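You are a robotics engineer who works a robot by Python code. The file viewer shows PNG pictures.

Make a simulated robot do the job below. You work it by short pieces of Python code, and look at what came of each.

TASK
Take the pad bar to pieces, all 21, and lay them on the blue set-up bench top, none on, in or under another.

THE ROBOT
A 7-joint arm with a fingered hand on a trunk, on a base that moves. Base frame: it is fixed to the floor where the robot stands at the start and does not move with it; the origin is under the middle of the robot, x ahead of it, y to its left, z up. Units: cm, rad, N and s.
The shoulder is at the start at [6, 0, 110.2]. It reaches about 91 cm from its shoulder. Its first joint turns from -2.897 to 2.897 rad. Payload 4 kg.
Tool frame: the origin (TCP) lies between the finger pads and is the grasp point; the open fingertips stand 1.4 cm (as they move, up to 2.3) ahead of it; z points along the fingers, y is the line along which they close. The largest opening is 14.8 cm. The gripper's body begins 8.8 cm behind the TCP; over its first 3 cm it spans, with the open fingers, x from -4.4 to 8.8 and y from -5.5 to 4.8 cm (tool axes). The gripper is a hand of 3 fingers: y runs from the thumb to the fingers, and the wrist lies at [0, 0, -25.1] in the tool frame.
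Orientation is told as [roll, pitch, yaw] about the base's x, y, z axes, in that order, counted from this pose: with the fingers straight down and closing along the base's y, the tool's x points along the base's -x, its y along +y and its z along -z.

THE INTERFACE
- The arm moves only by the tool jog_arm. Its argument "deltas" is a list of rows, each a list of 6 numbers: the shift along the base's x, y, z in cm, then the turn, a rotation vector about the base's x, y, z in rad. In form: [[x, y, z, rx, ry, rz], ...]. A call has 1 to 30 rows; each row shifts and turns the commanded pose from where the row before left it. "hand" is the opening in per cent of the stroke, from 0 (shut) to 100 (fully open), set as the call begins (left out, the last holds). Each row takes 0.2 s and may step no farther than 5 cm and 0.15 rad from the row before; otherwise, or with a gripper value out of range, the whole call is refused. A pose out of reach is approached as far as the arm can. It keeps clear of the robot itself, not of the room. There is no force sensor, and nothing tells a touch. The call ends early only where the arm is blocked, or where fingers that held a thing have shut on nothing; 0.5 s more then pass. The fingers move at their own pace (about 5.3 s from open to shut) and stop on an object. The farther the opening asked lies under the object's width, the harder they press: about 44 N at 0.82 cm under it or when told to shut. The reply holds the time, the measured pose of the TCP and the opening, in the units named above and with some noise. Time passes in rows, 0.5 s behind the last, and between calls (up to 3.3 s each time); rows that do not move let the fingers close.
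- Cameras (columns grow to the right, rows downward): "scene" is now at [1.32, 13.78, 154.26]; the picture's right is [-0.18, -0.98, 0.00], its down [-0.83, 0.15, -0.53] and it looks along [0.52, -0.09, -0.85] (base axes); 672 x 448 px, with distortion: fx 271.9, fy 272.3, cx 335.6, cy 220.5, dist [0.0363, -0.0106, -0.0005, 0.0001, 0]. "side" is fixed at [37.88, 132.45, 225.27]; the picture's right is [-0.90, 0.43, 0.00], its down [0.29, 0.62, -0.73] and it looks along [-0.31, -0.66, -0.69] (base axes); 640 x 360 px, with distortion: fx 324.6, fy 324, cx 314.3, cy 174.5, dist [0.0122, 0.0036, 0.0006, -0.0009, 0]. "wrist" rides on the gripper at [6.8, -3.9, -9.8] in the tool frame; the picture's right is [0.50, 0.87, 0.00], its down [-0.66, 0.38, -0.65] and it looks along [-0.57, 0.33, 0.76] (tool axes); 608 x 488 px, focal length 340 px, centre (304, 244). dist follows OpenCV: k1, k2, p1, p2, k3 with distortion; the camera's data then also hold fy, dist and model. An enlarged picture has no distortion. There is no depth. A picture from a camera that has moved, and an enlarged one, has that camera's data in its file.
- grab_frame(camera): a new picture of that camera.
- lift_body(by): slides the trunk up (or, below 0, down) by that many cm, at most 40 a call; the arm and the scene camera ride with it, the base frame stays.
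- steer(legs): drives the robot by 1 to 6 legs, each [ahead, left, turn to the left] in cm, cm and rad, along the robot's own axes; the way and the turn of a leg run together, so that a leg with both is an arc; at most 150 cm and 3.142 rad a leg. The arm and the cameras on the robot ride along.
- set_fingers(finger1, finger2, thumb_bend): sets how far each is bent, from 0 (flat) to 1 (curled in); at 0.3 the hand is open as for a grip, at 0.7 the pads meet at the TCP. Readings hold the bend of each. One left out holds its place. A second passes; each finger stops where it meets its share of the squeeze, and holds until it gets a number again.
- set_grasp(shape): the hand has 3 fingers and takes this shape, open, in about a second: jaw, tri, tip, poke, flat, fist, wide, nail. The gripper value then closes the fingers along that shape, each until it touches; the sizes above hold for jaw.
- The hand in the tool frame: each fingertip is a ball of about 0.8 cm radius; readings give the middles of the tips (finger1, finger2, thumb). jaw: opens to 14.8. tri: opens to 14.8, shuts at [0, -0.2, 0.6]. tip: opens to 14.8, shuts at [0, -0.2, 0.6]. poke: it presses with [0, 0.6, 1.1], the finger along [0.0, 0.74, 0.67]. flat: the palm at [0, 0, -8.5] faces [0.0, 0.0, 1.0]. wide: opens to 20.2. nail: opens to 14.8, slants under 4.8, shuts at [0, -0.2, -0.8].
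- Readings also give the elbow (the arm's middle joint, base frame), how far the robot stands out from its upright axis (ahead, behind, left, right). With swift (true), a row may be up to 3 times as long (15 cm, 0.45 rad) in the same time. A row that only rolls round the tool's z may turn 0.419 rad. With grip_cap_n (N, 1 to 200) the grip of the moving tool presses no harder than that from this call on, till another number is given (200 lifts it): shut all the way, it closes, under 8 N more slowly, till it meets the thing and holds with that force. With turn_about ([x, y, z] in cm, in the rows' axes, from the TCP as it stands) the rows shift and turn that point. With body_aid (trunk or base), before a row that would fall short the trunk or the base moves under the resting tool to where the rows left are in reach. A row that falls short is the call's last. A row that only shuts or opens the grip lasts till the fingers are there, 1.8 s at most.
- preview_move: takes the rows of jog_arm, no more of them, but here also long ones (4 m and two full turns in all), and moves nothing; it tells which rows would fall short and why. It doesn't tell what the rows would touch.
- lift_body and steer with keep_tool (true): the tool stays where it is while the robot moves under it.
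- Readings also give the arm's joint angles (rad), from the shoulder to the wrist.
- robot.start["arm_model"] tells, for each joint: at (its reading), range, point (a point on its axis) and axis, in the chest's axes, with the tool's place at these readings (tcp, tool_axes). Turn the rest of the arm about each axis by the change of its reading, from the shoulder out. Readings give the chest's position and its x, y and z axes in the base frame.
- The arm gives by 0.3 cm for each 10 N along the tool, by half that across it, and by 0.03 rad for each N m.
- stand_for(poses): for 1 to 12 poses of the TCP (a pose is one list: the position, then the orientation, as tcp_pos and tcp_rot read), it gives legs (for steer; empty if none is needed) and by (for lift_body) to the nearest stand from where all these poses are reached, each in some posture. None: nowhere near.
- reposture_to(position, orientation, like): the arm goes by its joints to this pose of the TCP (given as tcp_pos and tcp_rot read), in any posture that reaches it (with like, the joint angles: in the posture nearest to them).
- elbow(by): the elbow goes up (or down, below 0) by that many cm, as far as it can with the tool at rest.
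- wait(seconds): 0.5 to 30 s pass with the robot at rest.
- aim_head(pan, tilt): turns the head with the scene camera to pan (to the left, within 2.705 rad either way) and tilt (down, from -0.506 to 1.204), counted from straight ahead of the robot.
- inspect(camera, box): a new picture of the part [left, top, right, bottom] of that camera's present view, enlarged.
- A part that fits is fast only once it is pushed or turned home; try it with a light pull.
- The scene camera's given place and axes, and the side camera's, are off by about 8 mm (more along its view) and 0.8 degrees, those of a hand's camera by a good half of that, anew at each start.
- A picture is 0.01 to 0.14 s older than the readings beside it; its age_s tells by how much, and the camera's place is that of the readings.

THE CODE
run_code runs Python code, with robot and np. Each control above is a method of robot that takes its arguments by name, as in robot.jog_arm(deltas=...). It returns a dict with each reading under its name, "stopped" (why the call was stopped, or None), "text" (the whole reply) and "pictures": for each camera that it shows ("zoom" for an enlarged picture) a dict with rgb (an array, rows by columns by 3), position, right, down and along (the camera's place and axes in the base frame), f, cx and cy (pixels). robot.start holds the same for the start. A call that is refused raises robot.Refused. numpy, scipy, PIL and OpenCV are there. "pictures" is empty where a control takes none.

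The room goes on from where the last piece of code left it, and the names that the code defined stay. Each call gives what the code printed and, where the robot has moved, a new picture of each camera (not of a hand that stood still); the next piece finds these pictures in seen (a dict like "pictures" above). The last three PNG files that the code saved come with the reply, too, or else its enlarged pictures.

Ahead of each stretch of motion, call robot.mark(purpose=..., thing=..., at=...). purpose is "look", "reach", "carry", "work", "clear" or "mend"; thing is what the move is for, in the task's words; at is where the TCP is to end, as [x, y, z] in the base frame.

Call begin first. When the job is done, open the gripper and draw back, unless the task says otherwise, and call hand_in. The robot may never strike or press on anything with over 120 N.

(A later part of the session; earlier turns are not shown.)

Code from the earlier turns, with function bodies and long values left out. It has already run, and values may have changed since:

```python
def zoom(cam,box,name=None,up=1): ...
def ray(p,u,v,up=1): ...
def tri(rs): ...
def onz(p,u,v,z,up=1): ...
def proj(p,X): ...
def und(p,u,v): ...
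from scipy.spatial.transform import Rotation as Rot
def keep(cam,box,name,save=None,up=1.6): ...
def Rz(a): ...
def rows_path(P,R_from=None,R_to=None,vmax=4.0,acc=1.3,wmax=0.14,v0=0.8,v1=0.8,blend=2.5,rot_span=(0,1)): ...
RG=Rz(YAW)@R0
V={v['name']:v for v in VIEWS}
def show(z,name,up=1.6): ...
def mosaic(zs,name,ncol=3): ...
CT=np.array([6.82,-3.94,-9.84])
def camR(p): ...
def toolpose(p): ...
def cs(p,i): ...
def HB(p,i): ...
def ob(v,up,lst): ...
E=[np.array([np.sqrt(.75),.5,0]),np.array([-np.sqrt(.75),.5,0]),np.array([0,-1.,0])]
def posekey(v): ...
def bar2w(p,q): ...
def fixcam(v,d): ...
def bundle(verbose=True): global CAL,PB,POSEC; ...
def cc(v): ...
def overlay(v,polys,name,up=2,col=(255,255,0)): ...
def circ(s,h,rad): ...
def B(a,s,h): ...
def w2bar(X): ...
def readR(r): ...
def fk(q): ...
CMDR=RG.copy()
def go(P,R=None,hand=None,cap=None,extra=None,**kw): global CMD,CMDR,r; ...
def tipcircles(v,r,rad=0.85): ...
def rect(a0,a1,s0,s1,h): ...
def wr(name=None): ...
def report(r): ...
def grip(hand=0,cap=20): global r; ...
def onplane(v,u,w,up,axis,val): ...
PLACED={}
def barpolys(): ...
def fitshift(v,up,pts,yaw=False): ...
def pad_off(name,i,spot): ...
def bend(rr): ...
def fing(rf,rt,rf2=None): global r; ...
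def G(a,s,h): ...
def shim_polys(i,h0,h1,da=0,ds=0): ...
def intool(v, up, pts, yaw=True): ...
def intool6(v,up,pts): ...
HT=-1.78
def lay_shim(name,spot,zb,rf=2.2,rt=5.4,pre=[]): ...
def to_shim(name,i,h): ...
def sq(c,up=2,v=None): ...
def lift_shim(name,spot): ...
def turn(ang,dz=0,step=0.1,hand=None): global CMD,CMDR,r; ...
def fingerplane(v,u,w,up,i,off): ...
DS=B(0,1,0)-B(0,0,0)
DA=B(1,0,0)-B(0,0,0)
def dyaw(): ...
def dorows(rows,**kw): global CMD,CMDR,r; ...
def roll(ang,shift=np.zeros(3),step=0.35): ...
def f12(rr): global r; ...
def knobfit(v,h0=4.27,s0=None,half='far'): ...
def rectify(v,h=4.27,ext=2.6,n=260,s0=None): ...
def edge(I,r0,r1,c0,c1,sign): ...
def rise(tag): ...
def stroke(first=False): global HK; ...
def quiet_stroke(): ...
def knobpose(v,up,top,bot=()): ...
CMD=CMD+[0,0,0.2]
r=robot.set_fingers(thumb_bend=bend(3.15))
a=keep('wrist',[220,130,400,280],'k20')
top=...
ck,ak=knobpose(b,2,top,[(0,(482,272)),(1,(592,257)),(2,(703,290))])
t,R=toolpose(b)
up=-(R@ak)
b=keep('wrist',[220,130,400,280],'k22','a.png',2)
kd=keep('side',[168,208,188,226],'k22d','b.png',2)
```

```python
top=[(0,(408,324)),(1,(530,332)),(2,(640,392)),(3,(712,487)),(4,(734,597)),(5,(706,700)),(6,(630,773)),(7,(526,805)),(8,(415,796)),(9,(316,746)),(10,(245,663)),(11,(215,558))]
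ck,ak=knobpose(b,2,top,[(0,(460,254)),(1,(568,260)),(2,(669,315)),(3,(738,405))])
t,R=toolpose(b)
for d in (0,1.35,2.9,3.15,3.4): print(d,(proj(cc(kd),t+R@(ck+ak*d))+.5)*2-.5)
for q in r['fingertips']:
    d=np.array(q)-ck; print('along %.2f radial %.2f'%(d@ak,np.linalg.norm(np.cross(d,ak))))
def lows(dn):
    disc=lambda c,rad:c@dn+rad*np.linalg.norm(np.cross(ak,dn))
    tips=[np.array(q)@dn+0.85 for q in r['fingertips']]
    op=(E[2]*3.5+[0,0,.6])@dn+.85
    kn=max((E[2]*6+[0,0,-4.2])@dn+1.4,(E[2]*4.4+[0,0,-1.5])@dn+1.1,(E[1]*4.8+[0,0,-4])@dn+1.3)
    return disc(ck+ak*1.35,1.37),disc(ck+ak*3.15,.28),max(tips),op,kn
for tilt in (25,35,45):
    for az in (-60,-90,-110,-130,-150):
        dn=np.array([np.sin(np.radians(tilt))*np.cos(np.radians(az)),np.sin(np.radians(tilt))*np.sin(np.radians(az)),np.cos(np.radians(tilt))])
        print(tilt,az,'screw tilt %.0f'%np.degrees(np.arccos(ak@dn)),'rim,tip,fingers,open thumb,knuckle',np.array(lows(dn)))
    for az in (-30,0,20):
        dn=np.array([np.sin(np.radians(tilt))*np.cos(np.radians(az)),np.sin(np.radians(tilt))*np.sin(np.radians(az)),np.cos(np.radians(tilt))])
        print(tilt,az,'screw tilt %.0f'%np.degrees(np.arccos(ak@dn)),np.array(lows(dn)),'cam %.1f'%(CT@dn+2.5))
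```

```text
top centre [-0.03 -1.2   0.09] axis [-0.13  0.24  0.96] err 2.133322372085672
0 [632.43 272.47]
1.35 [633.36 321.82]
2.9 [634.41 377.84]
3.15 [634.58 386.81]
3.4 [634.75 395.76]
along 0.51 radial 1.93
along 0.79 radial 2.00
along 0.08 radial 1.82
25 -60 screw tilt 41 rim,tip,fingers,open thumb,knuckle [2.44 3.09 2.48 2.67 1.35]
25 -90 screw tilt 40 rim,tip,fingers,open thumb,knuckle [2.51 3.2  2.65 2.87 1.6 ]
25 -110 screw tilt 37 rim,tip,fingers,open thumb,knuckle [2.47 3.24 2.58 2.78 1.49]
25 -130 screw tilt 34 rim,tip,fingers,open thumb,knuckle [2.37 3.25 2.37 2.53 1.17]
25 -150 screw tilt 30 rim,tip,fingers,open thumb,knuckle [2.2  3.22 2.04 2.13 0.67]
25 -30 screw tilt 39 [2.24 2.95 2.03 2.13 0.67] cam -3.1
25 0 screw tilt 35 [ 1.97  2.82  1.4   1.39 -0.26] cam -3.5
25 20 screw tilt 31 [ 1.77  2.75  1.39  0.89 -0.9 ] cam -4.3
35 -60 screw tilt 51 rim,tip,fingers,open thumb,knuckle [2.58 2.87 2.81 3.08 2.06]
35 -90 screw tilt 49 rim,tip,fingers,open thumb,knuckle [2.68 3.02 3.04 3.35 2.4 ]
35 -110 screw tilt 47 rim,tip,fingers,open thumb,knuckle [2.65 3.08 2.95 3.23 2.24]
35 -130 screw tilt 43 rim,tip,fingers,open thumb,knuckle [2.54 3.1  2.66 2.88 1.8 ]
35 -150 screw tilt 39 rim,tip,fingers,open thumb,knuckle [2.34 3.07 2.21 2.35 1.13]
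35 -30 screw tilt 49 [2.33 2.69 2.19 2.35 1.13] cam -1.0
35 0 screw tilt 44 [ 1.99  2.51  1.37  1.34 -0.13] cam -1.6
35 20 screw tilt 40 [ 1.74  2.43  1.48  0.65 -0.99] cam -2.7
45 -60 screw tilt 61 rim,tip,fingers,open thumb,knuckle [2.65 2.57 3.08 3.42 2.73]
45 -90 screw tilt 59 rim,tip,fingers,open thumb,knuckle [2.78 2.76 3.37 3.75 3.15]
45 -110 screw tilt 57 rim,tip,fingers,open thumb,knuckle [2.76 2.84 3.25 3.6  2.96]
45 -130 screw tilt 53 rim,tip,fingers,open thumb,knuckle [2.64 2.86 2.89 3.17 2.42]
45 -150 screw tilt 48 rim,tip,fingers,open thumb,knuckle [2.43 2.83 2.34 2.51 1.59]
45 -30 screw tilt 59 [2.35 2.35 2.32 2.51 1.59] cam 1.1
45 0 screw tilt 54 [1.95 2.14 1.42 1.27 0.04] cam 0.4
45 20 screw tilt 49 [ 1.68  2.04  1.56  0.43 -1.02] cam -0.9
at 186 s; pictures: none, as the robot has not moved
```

```python
tl,az=np.radians(46),np.radians(-20)
dn=np.array([np.sin(tl)*np.cos(az),np.sin(tl)*np.sin(az),np.cos(tl)]); print(np.array(lows(dn)))
R1=Rz(0.85)@CMDR; d1=R1@dn; axs=np.cross(d1,[0,0,-1.]); RL=Rot.from_rotvec(axs/np.linalg.norm(axs)*tl).as_matrix()@R1
print(RL@dn)
g=B(19,42,HT+max(lows(dn))+0.15)
for n,q in [('cam',CT),('wrist',[0,0,-25.1]),('f1 knuckle',E[0]*4.5+[0,0,-4]),('th knuckle',E[2]*6+[0,0,-4.2]),('head',ck+ak*.7),('tip',ck+ak*3.15)]: print(n,w2bar(g+RL@np.array(q)))
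path=[B(8,33,10),B(19,42,7),g]
rows=rows_path([CMD]+path,CMDR,RL,vmax=3,acc=0.6,v0=0.4,v1=0.15,blend=3,rot_span=(0.1,0.8))
pv=robot.preview_move(deltas=rows.tolist())['text']; print(len(rows),pv); assert pv.startswith('every row')
robot.mark(purpose='carry',thing='black knob screw',at=g.tolist())
go(path,R=RL,vmax=3,acc=0.6,v0=0.4,v1=0.15,blend=3,rot_span=(0.1,0.8))
def zoomat(cam,X,half,name,save=None,up=1.6):
    full=robot.grab_frame(camera=cam)['pictures'][cam]; full=dict(full); full['cam']=cam; u,v=proj(cc(full),X); H,W=full['rgb'].shape[:2]
    return keep(cam,[int(max(0,u-half)),int(max(0,v-half*H/W)),int(min(W,u+half)),int(min(H,v+half*H/W))],name,save,up)
zoomat('side',g,24,'tmp','a.png'); zoomat('scene',g,40,'tmp','b.png')
```

```text
[2.22 2.23 1.99 2.13 1.14]
[ 0. -0. -1.]
cam [ 7.77 36.41  1.86]
wrist [ 3.81 32.24 18.04]
f1 knuckle [16.75 36.46  1.3 ]
th knuckle [12.21 44.34  2.04]
head [18.78 43.05 -0.11]
tip [20.74 43.78 -1.39]
15 every row is in reach
fingertips at the last pose, as now bent (base frame): [[78.7, -5.7, 87.8], [79.5, -6.6, 88.8], [77.2, -9.1, 87.1]]
cmd [19.  42.   0.6] read [19.04 42.14  0.63] cam [18.99 42.03  0.6 ] rot [-3.33 -2.24 -2.56] fk [19.05 42.33  0.62] w 3.1 [0.7, 0.69, 0.58] [[0.74, 0.69, 0.4], [-1.2, 0.46, 0.38], [-0.02, -2.94, 0.62]] t 189.1
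at 189 s; pictures: scene, wrist, side, a.png, b.png
```

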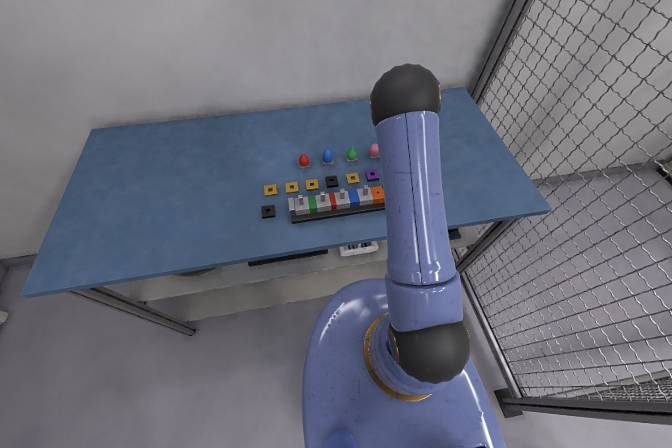

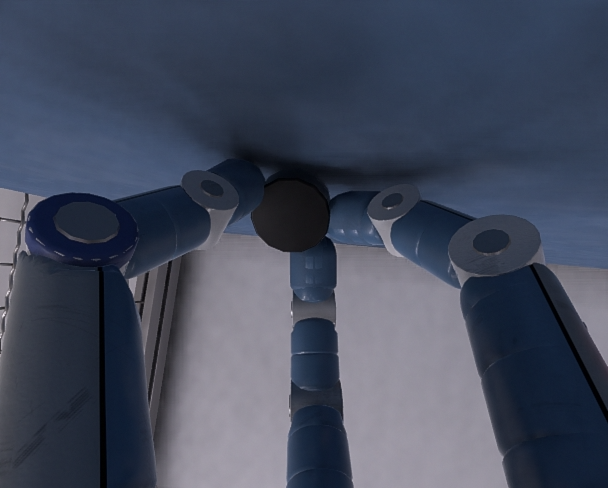

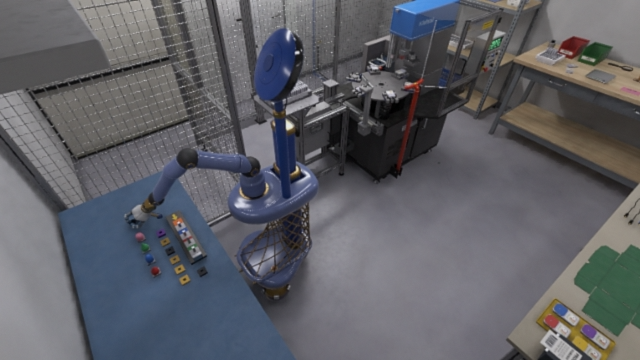

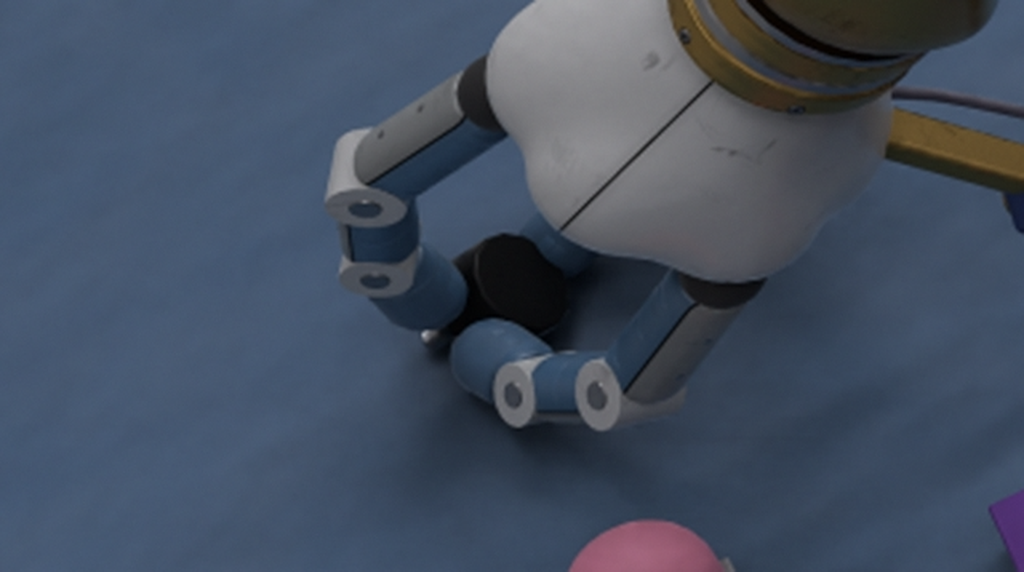

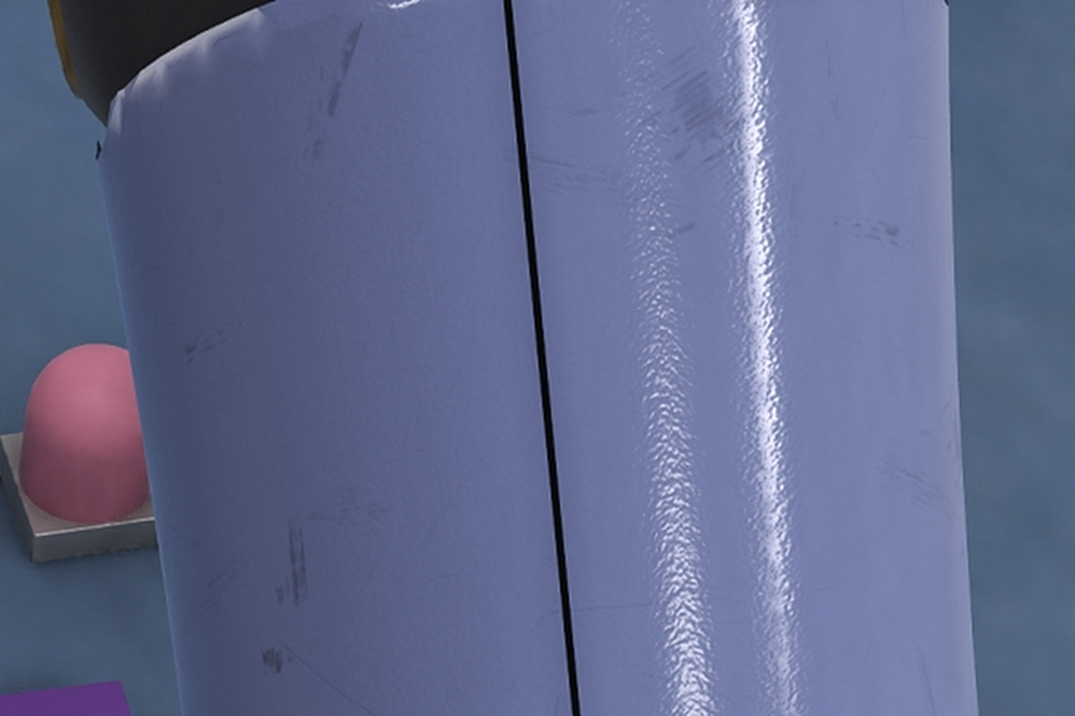

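```python
back=-(CMDR@np.array([0,0,1.]))
robot.mark(purpose='clear',thing='black knob screw',at=(CMD+back*5).tolist())
fing(1.8,3.65,2.2); PLACED['screw']=(19,43)
a=keep('wrist',[200,110,420,290],'tmp'); a2=zoomat('side',g,24,'tmp')
mosaic([a,a2],'a.png',2)
```

```text
cmd [19.  42.   0.6] read [19.15 42.13  0.56] cam [19.11 42.1   0.54] rot [-5.48  1.3  -4.37] fk [18.99 42.28  0.54] w 3.06 [0.64, 0.63, 0.57] [[1.71, 1.22, 0.31], [-2.1, 1.01, 0.29], [0.01, -3.12, 0.61]] t 190.4
at 190 s; pictures: scene, wrist, side, a.png
```

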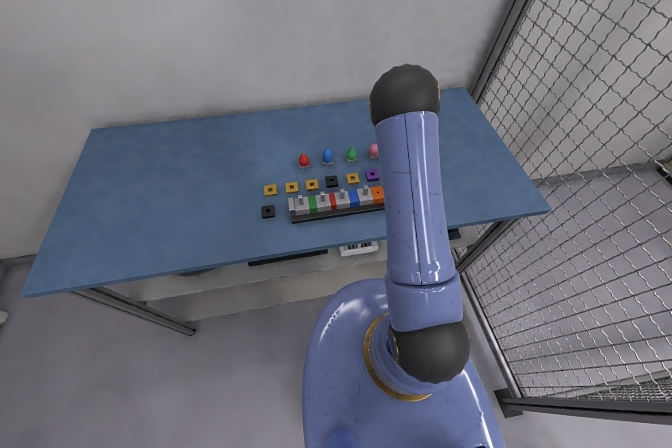

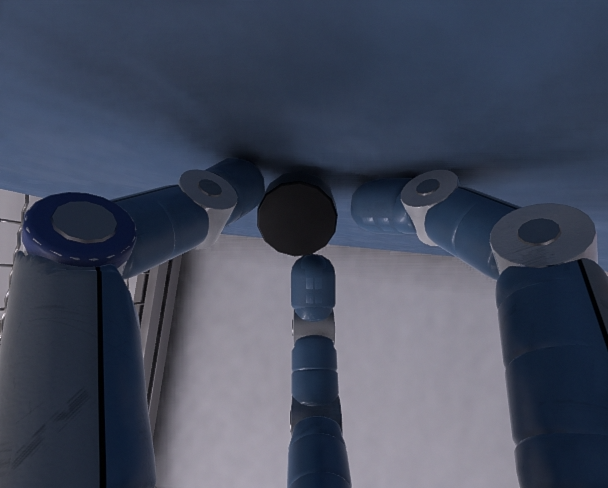

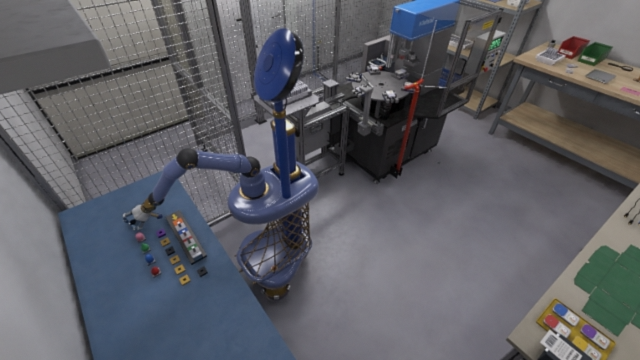

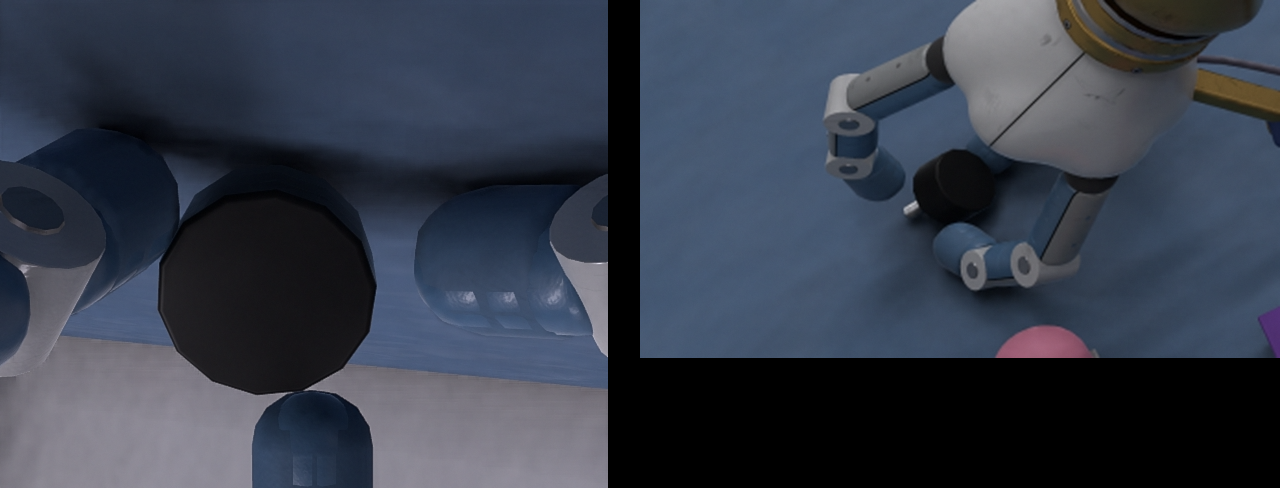

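```python
go([CMD+CMDR@np.array([0,-0.22,-0.97])*4.5],v0=0.3,acc=0.6,v1=2)
fing(2.2,6.0)
a2=zoomat('side',g,24,'tmp','b.png',1.4)
YS=2.22
g=G(YS,26.03,1.85)
robot.mark(purpose='reach',thing='orange end block',at=g.tolist())
go([B(12,37,8.5),G(YS,27.5,8.5),G(YS,26.03,4.5),g],R=RG,blend=2.5,v1=0.3,rot_span=(0,0.7))
V['cur']=keep('wrist',[110,70,450,342],'cur','a.png',2)
zoomat('side',B(10,35,0),36,'tmp','c.png',1.6)
```

```text
cmd [15.66 40.96  3.39] read [15.87 41.11  3.2 ] cam [15.68 40.98  3.19] rot [-3.36  0.23 -1.15] fk [15.77 41.25  3.45] w 3.5 [0.64, 0.62, 0.54] [[1.7, 0.93, 0.6], [-2.06, 1.16, 0.62], [-0.03, -3.85, 0.61]] t 191.9 
cmd [15.66 40.96  3.39] read [15.87 41.15  3.24] cam [15.69 41.02  3.22] rot [-2.95  0.13 -2.04] fk [15.7  41.25  3.3 ] w 6.1 [0.62, 0.62, 0.42] [[1.87, 1.04, 0.55], [-2.03, 1.06, 0.62], [0.02, -6.19, 0.59]] t 193.0 
cmd [ 2.2  25.93  1.85] read [ 2.32 26.12  1.72] cam [ 2.17 25.97  1.7 ] rot [3.22 3.63 3.99] fk [ 2.26 26.16  1.86] w 6.11 [0.62, 0.62, 0.42] [[1.88, 1.18, 0.62], [-2.03, 1.06, 0.62], [0.02, -6.19, 0.59]] t 195.9
at 196 s; pictures: scene, wrist, side, b.png, a.png, c.png
```

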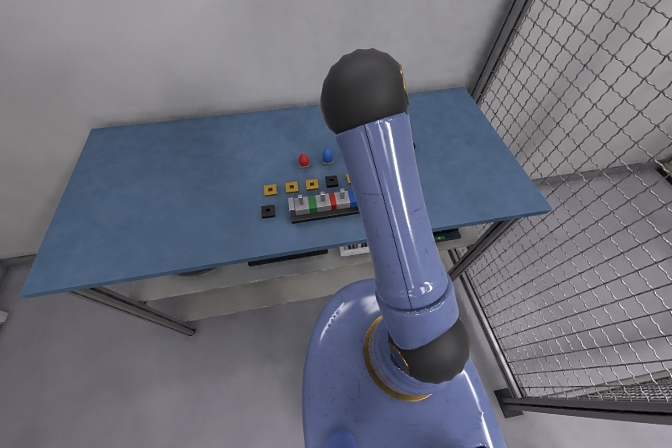

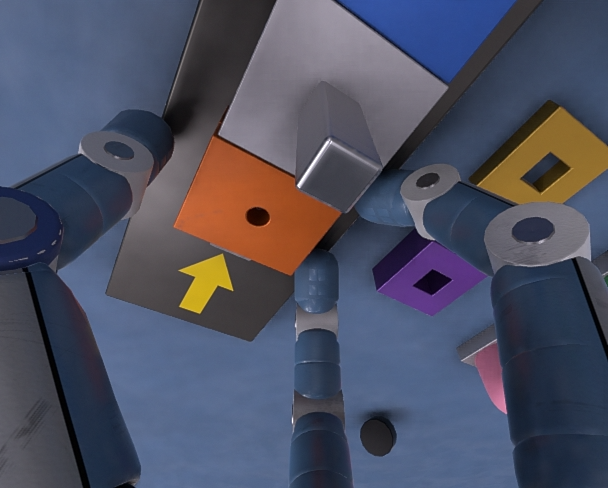

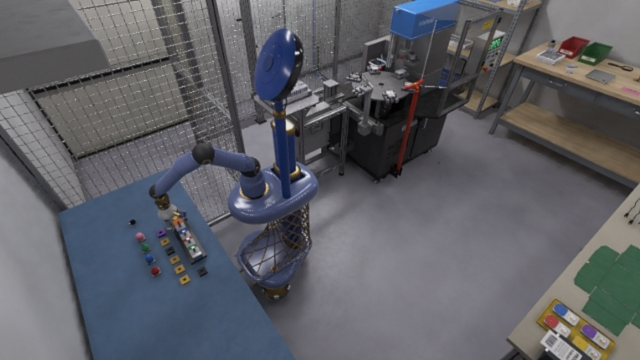

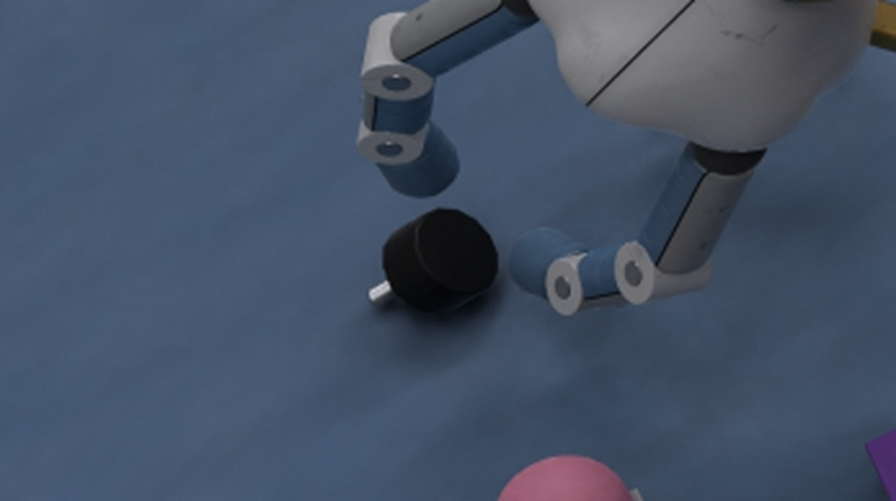

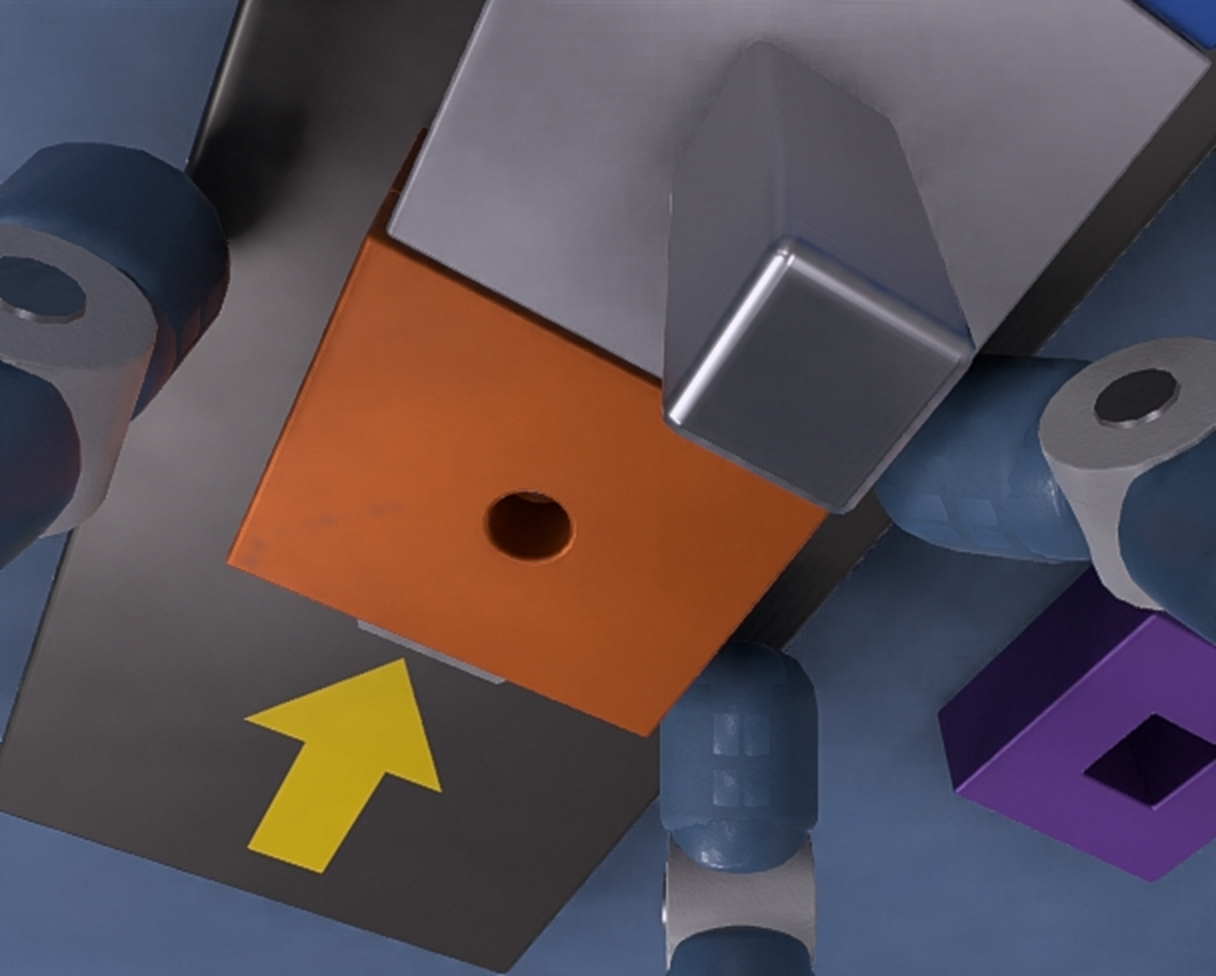

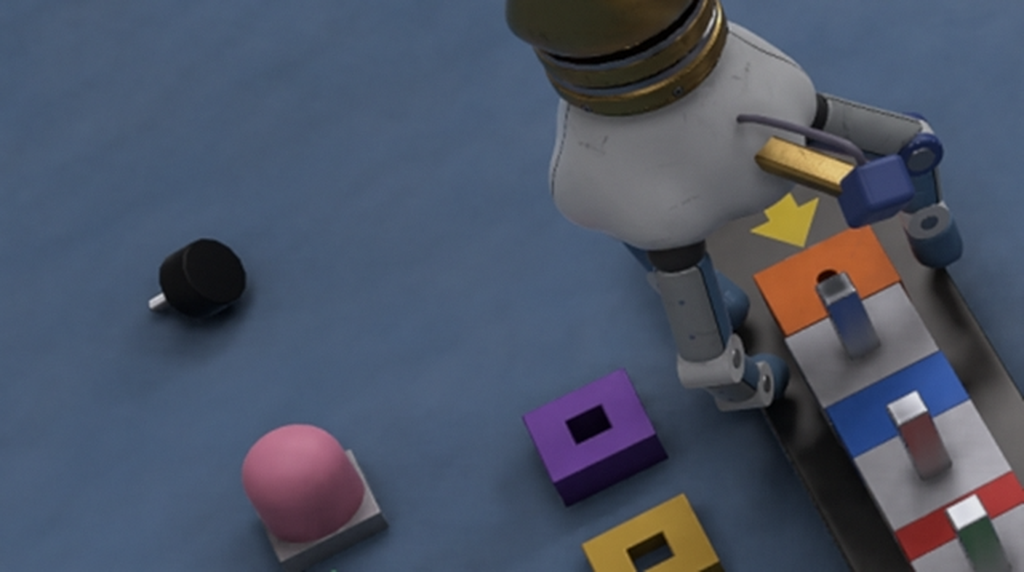

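```python
print(intool(V['cur'],2,[((-2.15,-1.78,0),(369,232)),((-2.15,1.78,0),(227,564)),((2.15,1.78,0),(646,738)),((0,0,0),(530,525))]))
print(intool(V['cur'],2,[((-2.15,2,0),(386,230)),((2.15,-2,0),(1211,63))]+[((-.57,.57,3.4),(664,425)),((.57,.57,3.4),(842,517)),((.57,-.57,3.4),(975,348)),((-.57,-.57,3.4),(785,238))],False))
CMD=CMD+[0,0,-0.1]
fing(1.0,4.85)
a=keep('wrist',[110,70,450,342],'tmp')
robot.mark(purpose='work',thing='orange end block',at=G(YS,31.5,1.8).tolist())
go([CMD+0.8*DS],vmax=0.4,v0=0.3,v1=1,acc=0.3)
b=keep('wrist',[110,70,450,342],'tmp'); mosaic([a,b],'a.png',2)
lag=w2bar(CMD)[1]+0.15-w2bar(r['tcp_pos'])[1]; print('lag',lag)
```

```text
([0.05, -2.294, -0.616, 0.007], np.float64(0.6))
([3.807, -2.129, -0.412], np.float64(5.3))
cmd [ 2.2  25.93  1.75] read [ 2.3  26.14  1.73] cam [ 2.15 25.99  1.72] rot [3.44 3.84 3.19] fk [ 2.26 26.16  1.86] w 4.2 [0.68, 0.68, 0.48] [[1.0, 0.8, 0.7], [-0.84, 0.55, 0.67], [0.0, -4.94, 0.58]] t 197.2 
cmd [ 2.2  26.73  1.75] read [ 2.18 26.83  1.81] cam [ 2.13 26.65  1.77] rot [4.66 2.83 4.44] fk [ 2.2  26.85  1.82] w 4.13 [0.69, 0.69, 0.48] [[0.88, 0.55, 0.51], [-0.99, 0.6, 0.48], [0.0, -4.94, 0.58]] t 198.1 
lag 0.05391033679284973
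at 198 s; pictures: scene, wrist, side, a.png
```

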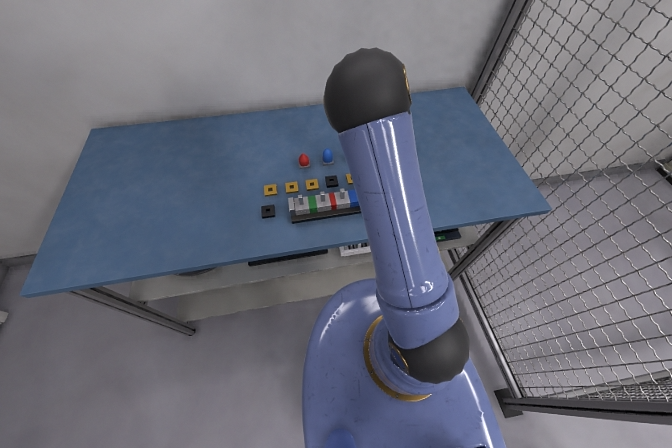

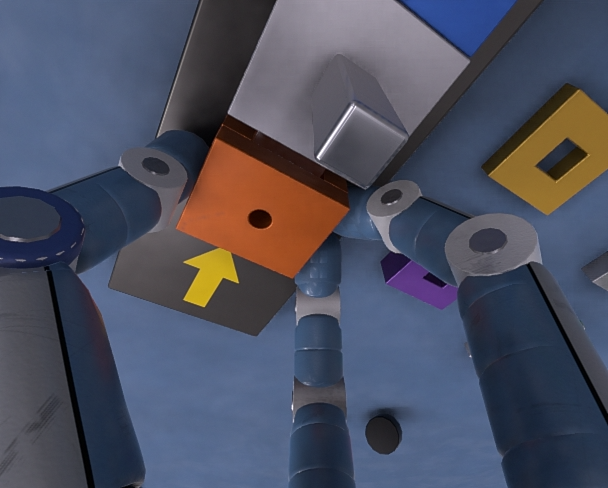

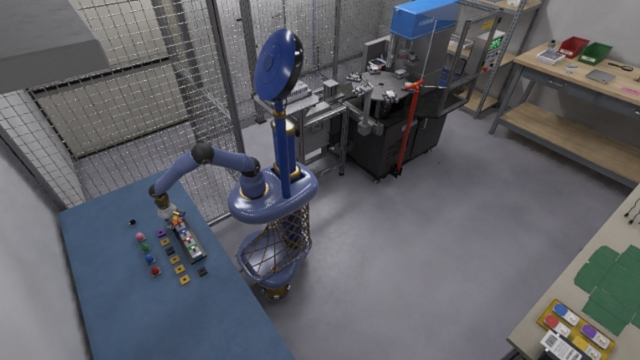

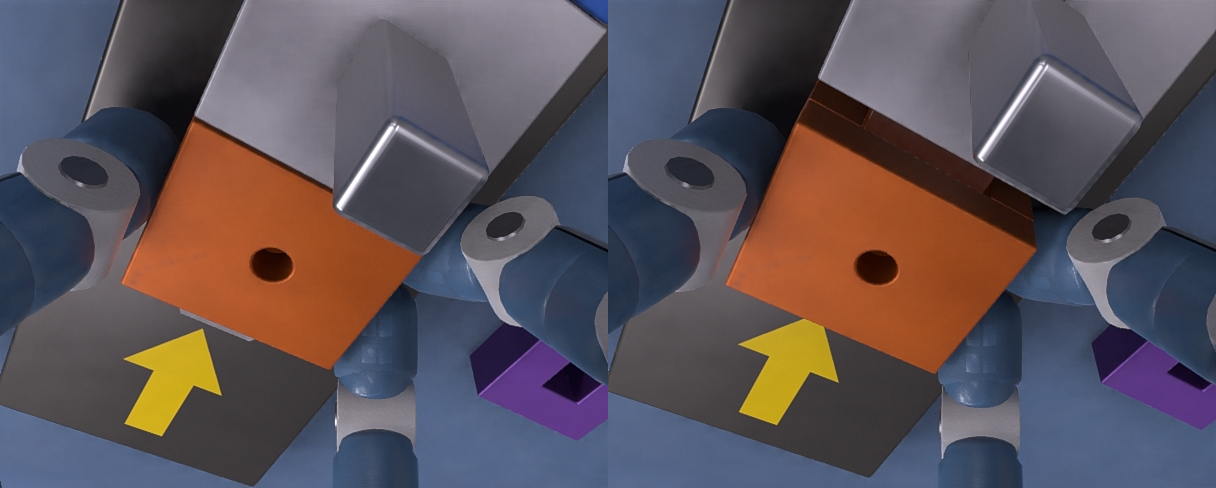

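```python
def lay_slider(name,spot,rf=2.2,rt=6.0,hz=0.02):
    c=w2bar(CMD); g=G(spot[0]+YS,spot[1],hz)
    robot.mark(purpose='carry',thing=name,at=g.tolist())
    go([B(c[0],c[1]+0.8,5.2),G(spot[0]+YS,spot[1],4.5),g],blend=2.5,v1=0.15,v0=0.5,acc=0.9)
    a=keep('wrist',[110,70,450,342],'tmp')
    robot.mark(purpose='clear',thing=name,at=(CMD+[0,0,6]).tolist())
    fing(rf,rt); PLACED[name+str(len(PLACED))]=spot
    b=keep('wrist',[110,70,450,342],'tmp'); mosaic([a,b],'b.png',2)
def to_slider(name,s,hup=6.0,htr=8.3):
    g=G(YS,s,1.78); c=w2bar(CMD)
    robot.mark(purpose='reach',thing=name,at=g.tolist())
    go([B(c[0],c[1],hup),G(YS,s+1.5,htr),G(YS,s,5),g],blend=2.5,v1=0.3)
    V['cur']=keep('wrist',[110,70,450,342],'cur','a.png',2)
def slide_to(s,vmax=1.6):
    c=w2bar(CMD); a=keep('wrist',[110,70,450,342],'tmp')
    go([B(c[0],s-0.1,c[2]+0.02)],vmax=vmax,v0=0.3,v1=1,acc=0.4)
    b=keep('wrist',[110,70,450,342],'tmp'); mosaic([a,b],'c.png',2)
    lag=w2bar(CMD)[1]+0.15-w2bar(r['tcp_pos'])[1]; print('lag',lag); assert abs(lag)<0.3
    assert 3.9<r['gripper_width']<4.5
    return a,b
a,b=slide_to(31.6)
m=lambda z:(z['rgb'][...,0].astype(int)-z['rgb'][...,2]>80)&(z['rgb'][...,1]<0.65*z['rgb'][...,0])
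print(np.argwhere(m(a)).mean(0),np.argwhere(m(b)).mean(0)); assert np.abs(np.argwhere(m(a)).mean(0)-np.argwhere(m(b)).mean(0)).max()<25
lay_slider('orange end block',(1.5,56))
sc=keep('scene',[320,170,420,220],'s30'); show(sc,'c.png',1.6)
to_slider('carrier',PB['c3']+0.05,hup=5)
```

```text
cmd [ 2.2  31.5   1.77] read [ 2.3  31.56  1.72] cam [ 2.22 31.43  1.73] rot [5.21 4.09 6.76] fk [ 2.31 31.66  1.77] w 4.13 [0.69, 0.68, 0.48] [[0.86, 0.71, 0.48], [-0.99, 0.6, 0.48], [0.0, -4.94, 0.58]] t 199.8 
lag 0.08834707613925374
[253.18 264.19] [255.43 266.38]
cmd [ 3.7  55.9   0.02] read [ 3.96 55.84  0.09] cam [ 3.86 55.7   0.14] rot [3.9  1.9  5.05] fk [ 3.87 55.9   0.12] w 4.21 [0.67, 0.69, 0.47] [[1.2, 0.56, 0.5], [-0.94, 0.53, 0.54], [-0.05, -5.05, 0.49]] t 202.7 
cmd [ 3.7  55.9   0.02] read [ 3.96 55.85  0.05] cam [ 3.85 55.71  0.1 ] rot [3.55 2.4  4.93] fk [ 3.85 55.9   0.06] w 6.09 [0.62, 0.63, 0.42] [[1.9, 1.1, 0.6], [-1.89, 1.11, 0.59], [0.05, -6.25, 0.61]] t 203.6 
cmd [ 2.2  22.08  1.78] read [ 2.43 22.08  1.84] cam [ 2.19 21.95  1.9 ] rot [3.06 4.68 5.49] fk [ 2.41 22.26  1.82] w 6.1 [0.62, 0.62, 0.42] [[1.9, 1.1, 0.6], [-1.89, 1.11, 0.59], [0.05, -6.25, 0.61]] t 206.8
at 207 s; pictures: scene, wrist, side, b.png, c.png, a.png
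```

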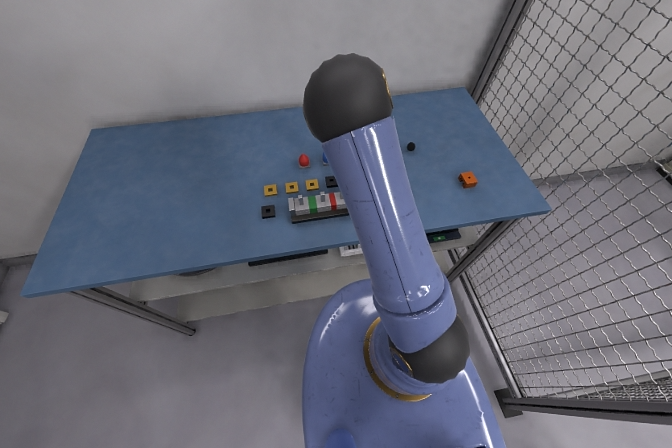

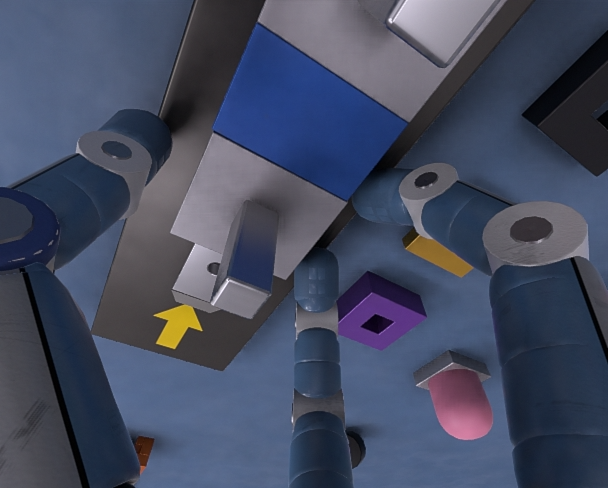

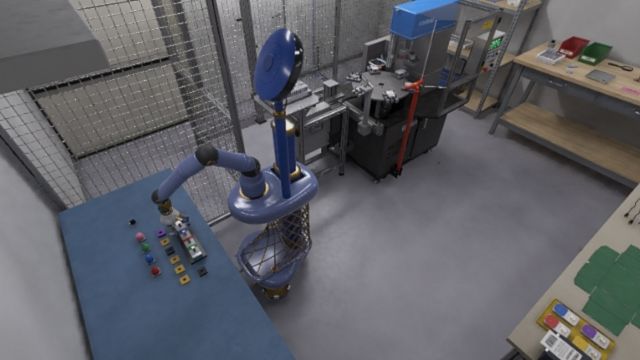

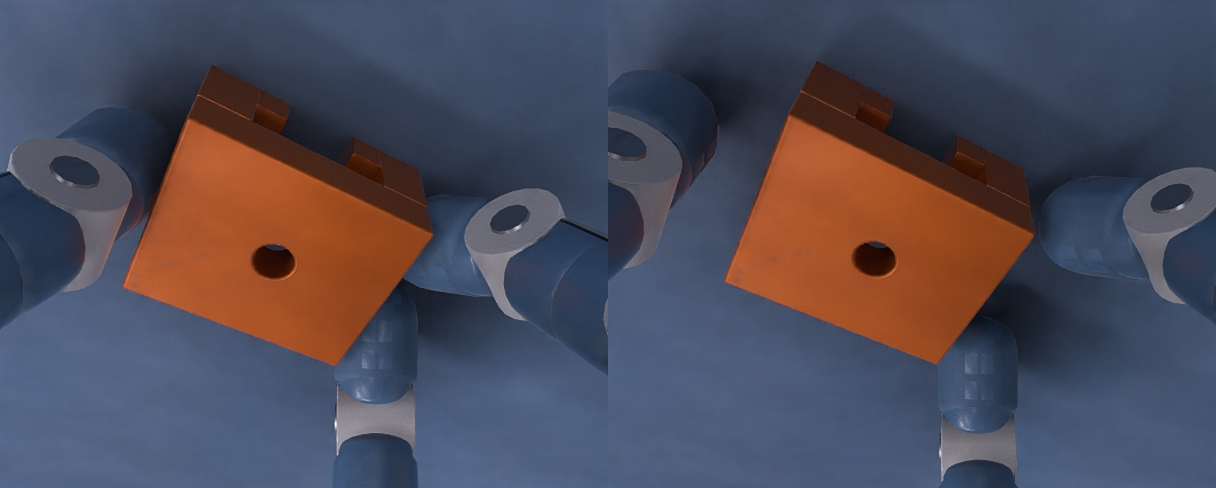

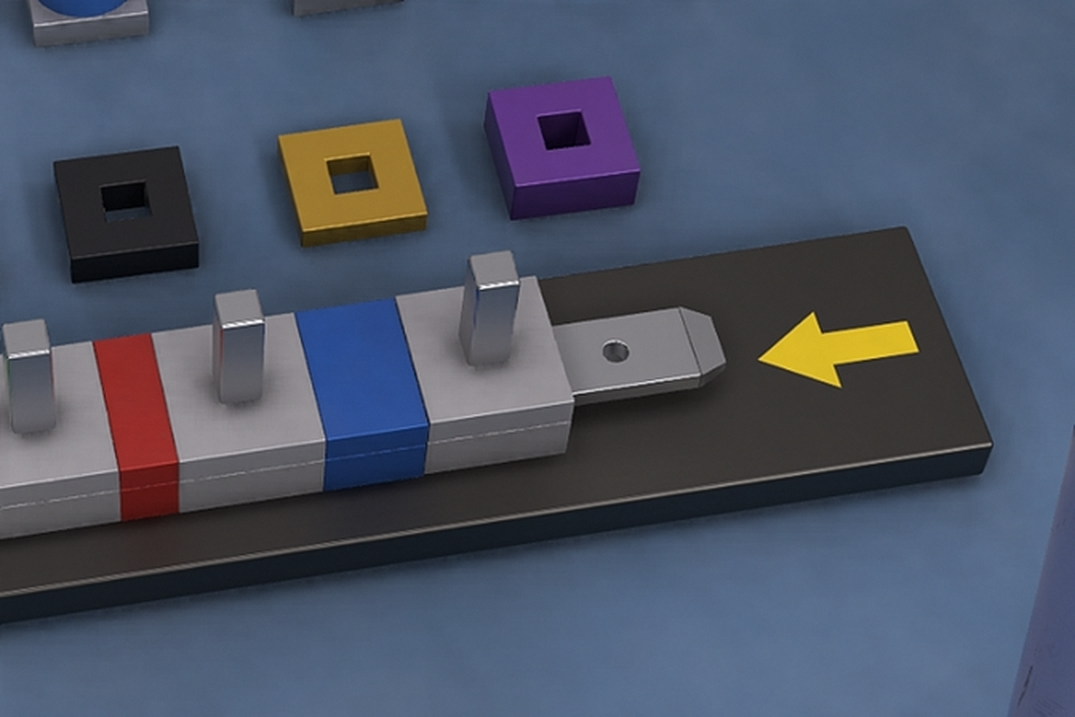

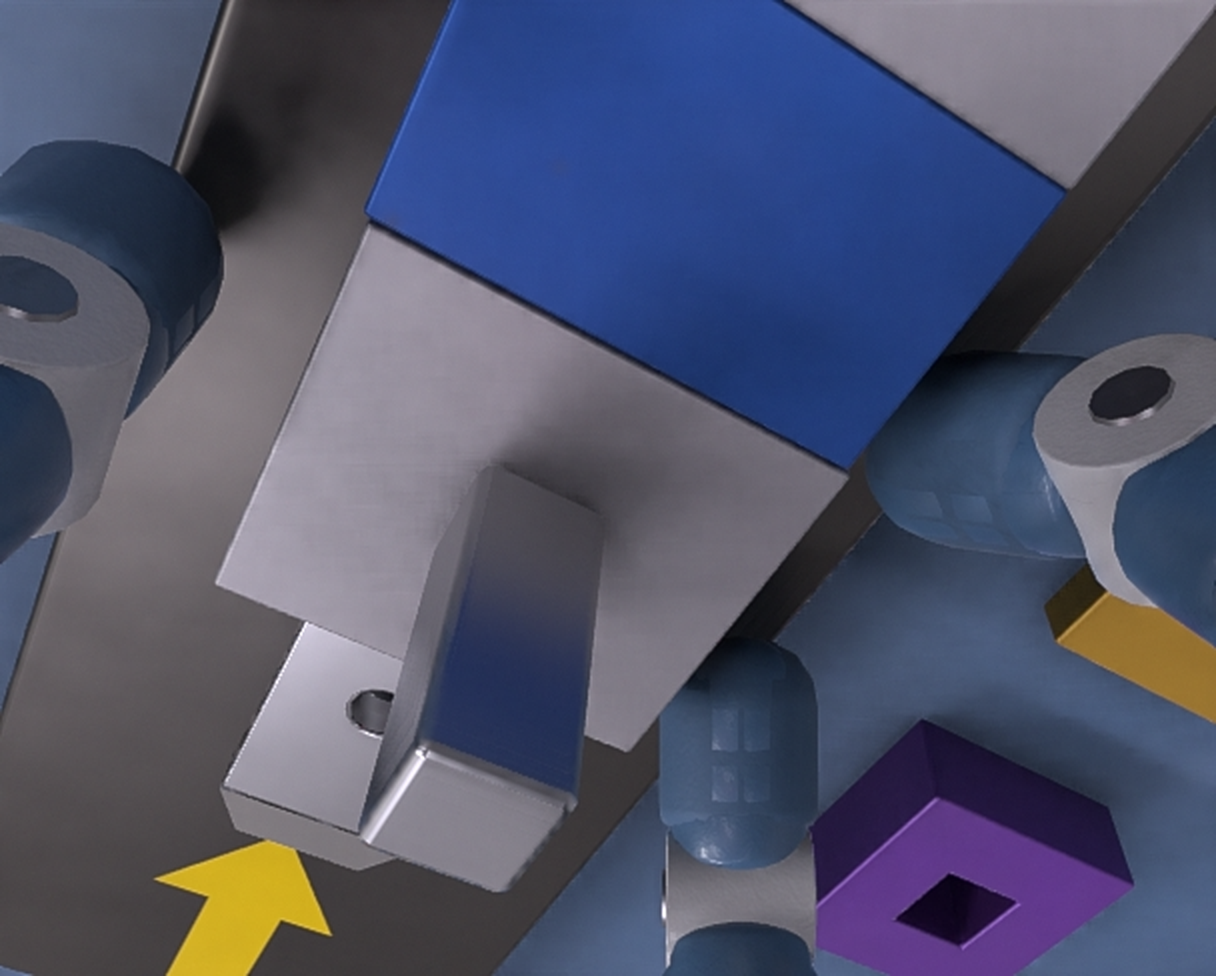

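```python
q,_=intool(V['cur'],2,[((-2.15,-2,0),(369,222)),((-2.15,2,0),(215,583)),((2.15,2,0),(627,753)),((2.15,-2,0),(849,475))]); print(q,_)
fing(1.0,4.85)
CMD=CMD+DA*0.1-DS*0.08; CMDR=Rz(0.006)@CMDR
def slide_to(s,vmax=2.0):
    c=w2bar(CMD); a=keep('wrist',[110,70,450,342],'tmp')
    go([B(2.2,c[1]+1.0,c[2]+0.02),B(2.2,s-0.1,c[2]+0.02)],R=RG,vmax=vmax,v0=0.3,v1=1,acc=0.4,blend=0.4)
    b=keep('wrist',[110,70,450,342],'tmp'); mosaic([a,b],'c.png',2)
    lag=w2bar(CMD)[1]+0.12-w2bar(r['tcp_pos'])[1]; print('lag',lag); assert abs(lag)<0.3
    assert 3.9<r['gripper_width']<4.5
    return a,b
robot.mark(purpose='work',thing='carrier',at=G(YS,31.8,1.8).tolist())
a,b=slide_to(31.8)
```

```text
[-0.153, -2.317, -0.489, 0.007] 1.7
cmd [ 2.2  22.08  1.78] read [ 2.31 21.99  1.76] cam [ 2.21 21.98  1.81] rot [3.42 2.81 6.16] fk [ 2.27 22.15  1.85] w 4.17 [0.68, 0.68, 0.48] [[0.89, 0.75, 0.72], [-1.0, 0.69, 0.52], [-0.01, -4.93, 0.56]] t 208.1 
cmd [ 2.2 31.7  1.8] read [ 2.16 31.82  1.97] cam [ 2.12 31.82  1.8 ] rot [ 3.62  5.76 -4.58] fk [ 2.16 32.    2.05] w 4.19 [0.67, 0.66, 0.47] [[1.12, 0.65, 0.69], [-1.36, 0.59, 0.76], [-0.05, -5.0, 0.54]] t 210.4 
lag 0.0007167146195286023
at 210 s; pictures: scene, wrist, side, c.png
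```

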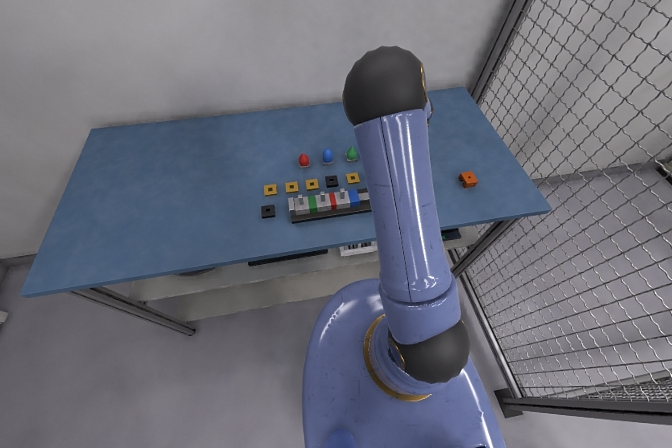

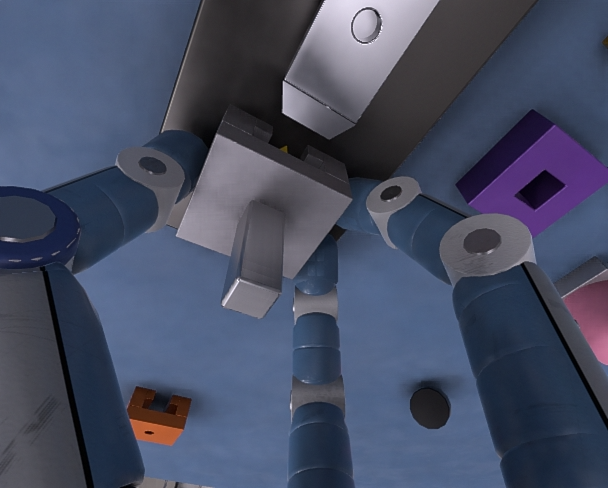

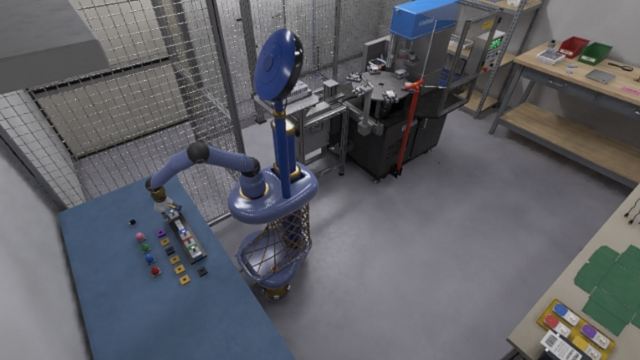

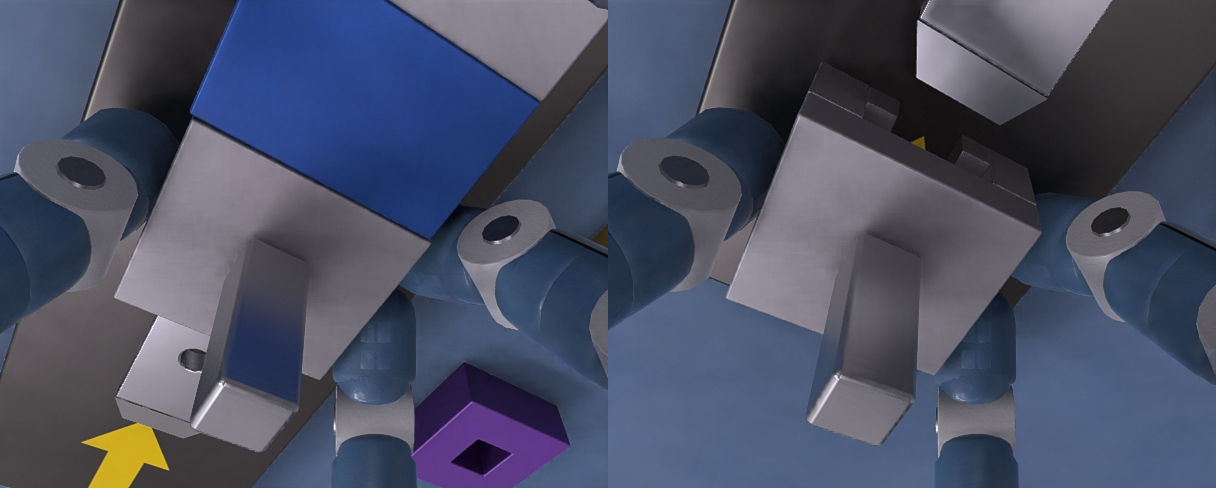

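```python
lay_slider('carrier',(9.5,48),hz=0.03)
to_slider('blue spacer',(PB['s5']+PB['s6'])/2+0.1,hup=7.5)
```

```text
cmd [11.7  47.9   0.03] read [11.71 48.05  0.07] cam [11.52 48.08  0.14] rot [ 4.32  4.64 -5.92] fk [11.6  48.2   0.21] w 4.19 [0.67, 0.66, 0.47] [[1.12, 0.65, 0.69], [-1.36, 0.59, 0.76], [-0.05, -5.0, 0.54]] t 212.9 
cmd [11.7  47.9   0.03] read [11.72 48.05  0.09] cam [11.52 48.08  0.15] rot [ 3.57  4.54 -5.78] fk [11.56 48.16  0.21] w 6.17 [0.62, 0.62, 0.42] [[1.9, 1.16, 0.54], [-1.89, 1.08, 0.57], [-0.03, -6.26, 0.66]] t 214.0 
cmd [ 2.2  18.71  1.78] read [ 2.21 18.79  1.76] cam [ 2.05 18.69  1.81] rot [ 3.44  3.72 -4.86] fk [ 2.25 19.01  1.87] w 6.19 [0.62, 0.62, 0.42] [[2.03, 1.15, 0.62], [-1.89, 1.08, 0.57], [-0.03, -6.26, 0.66]] t 217.1
at 217 s; pictures: scene, wrist, side, b.png, a.png
```

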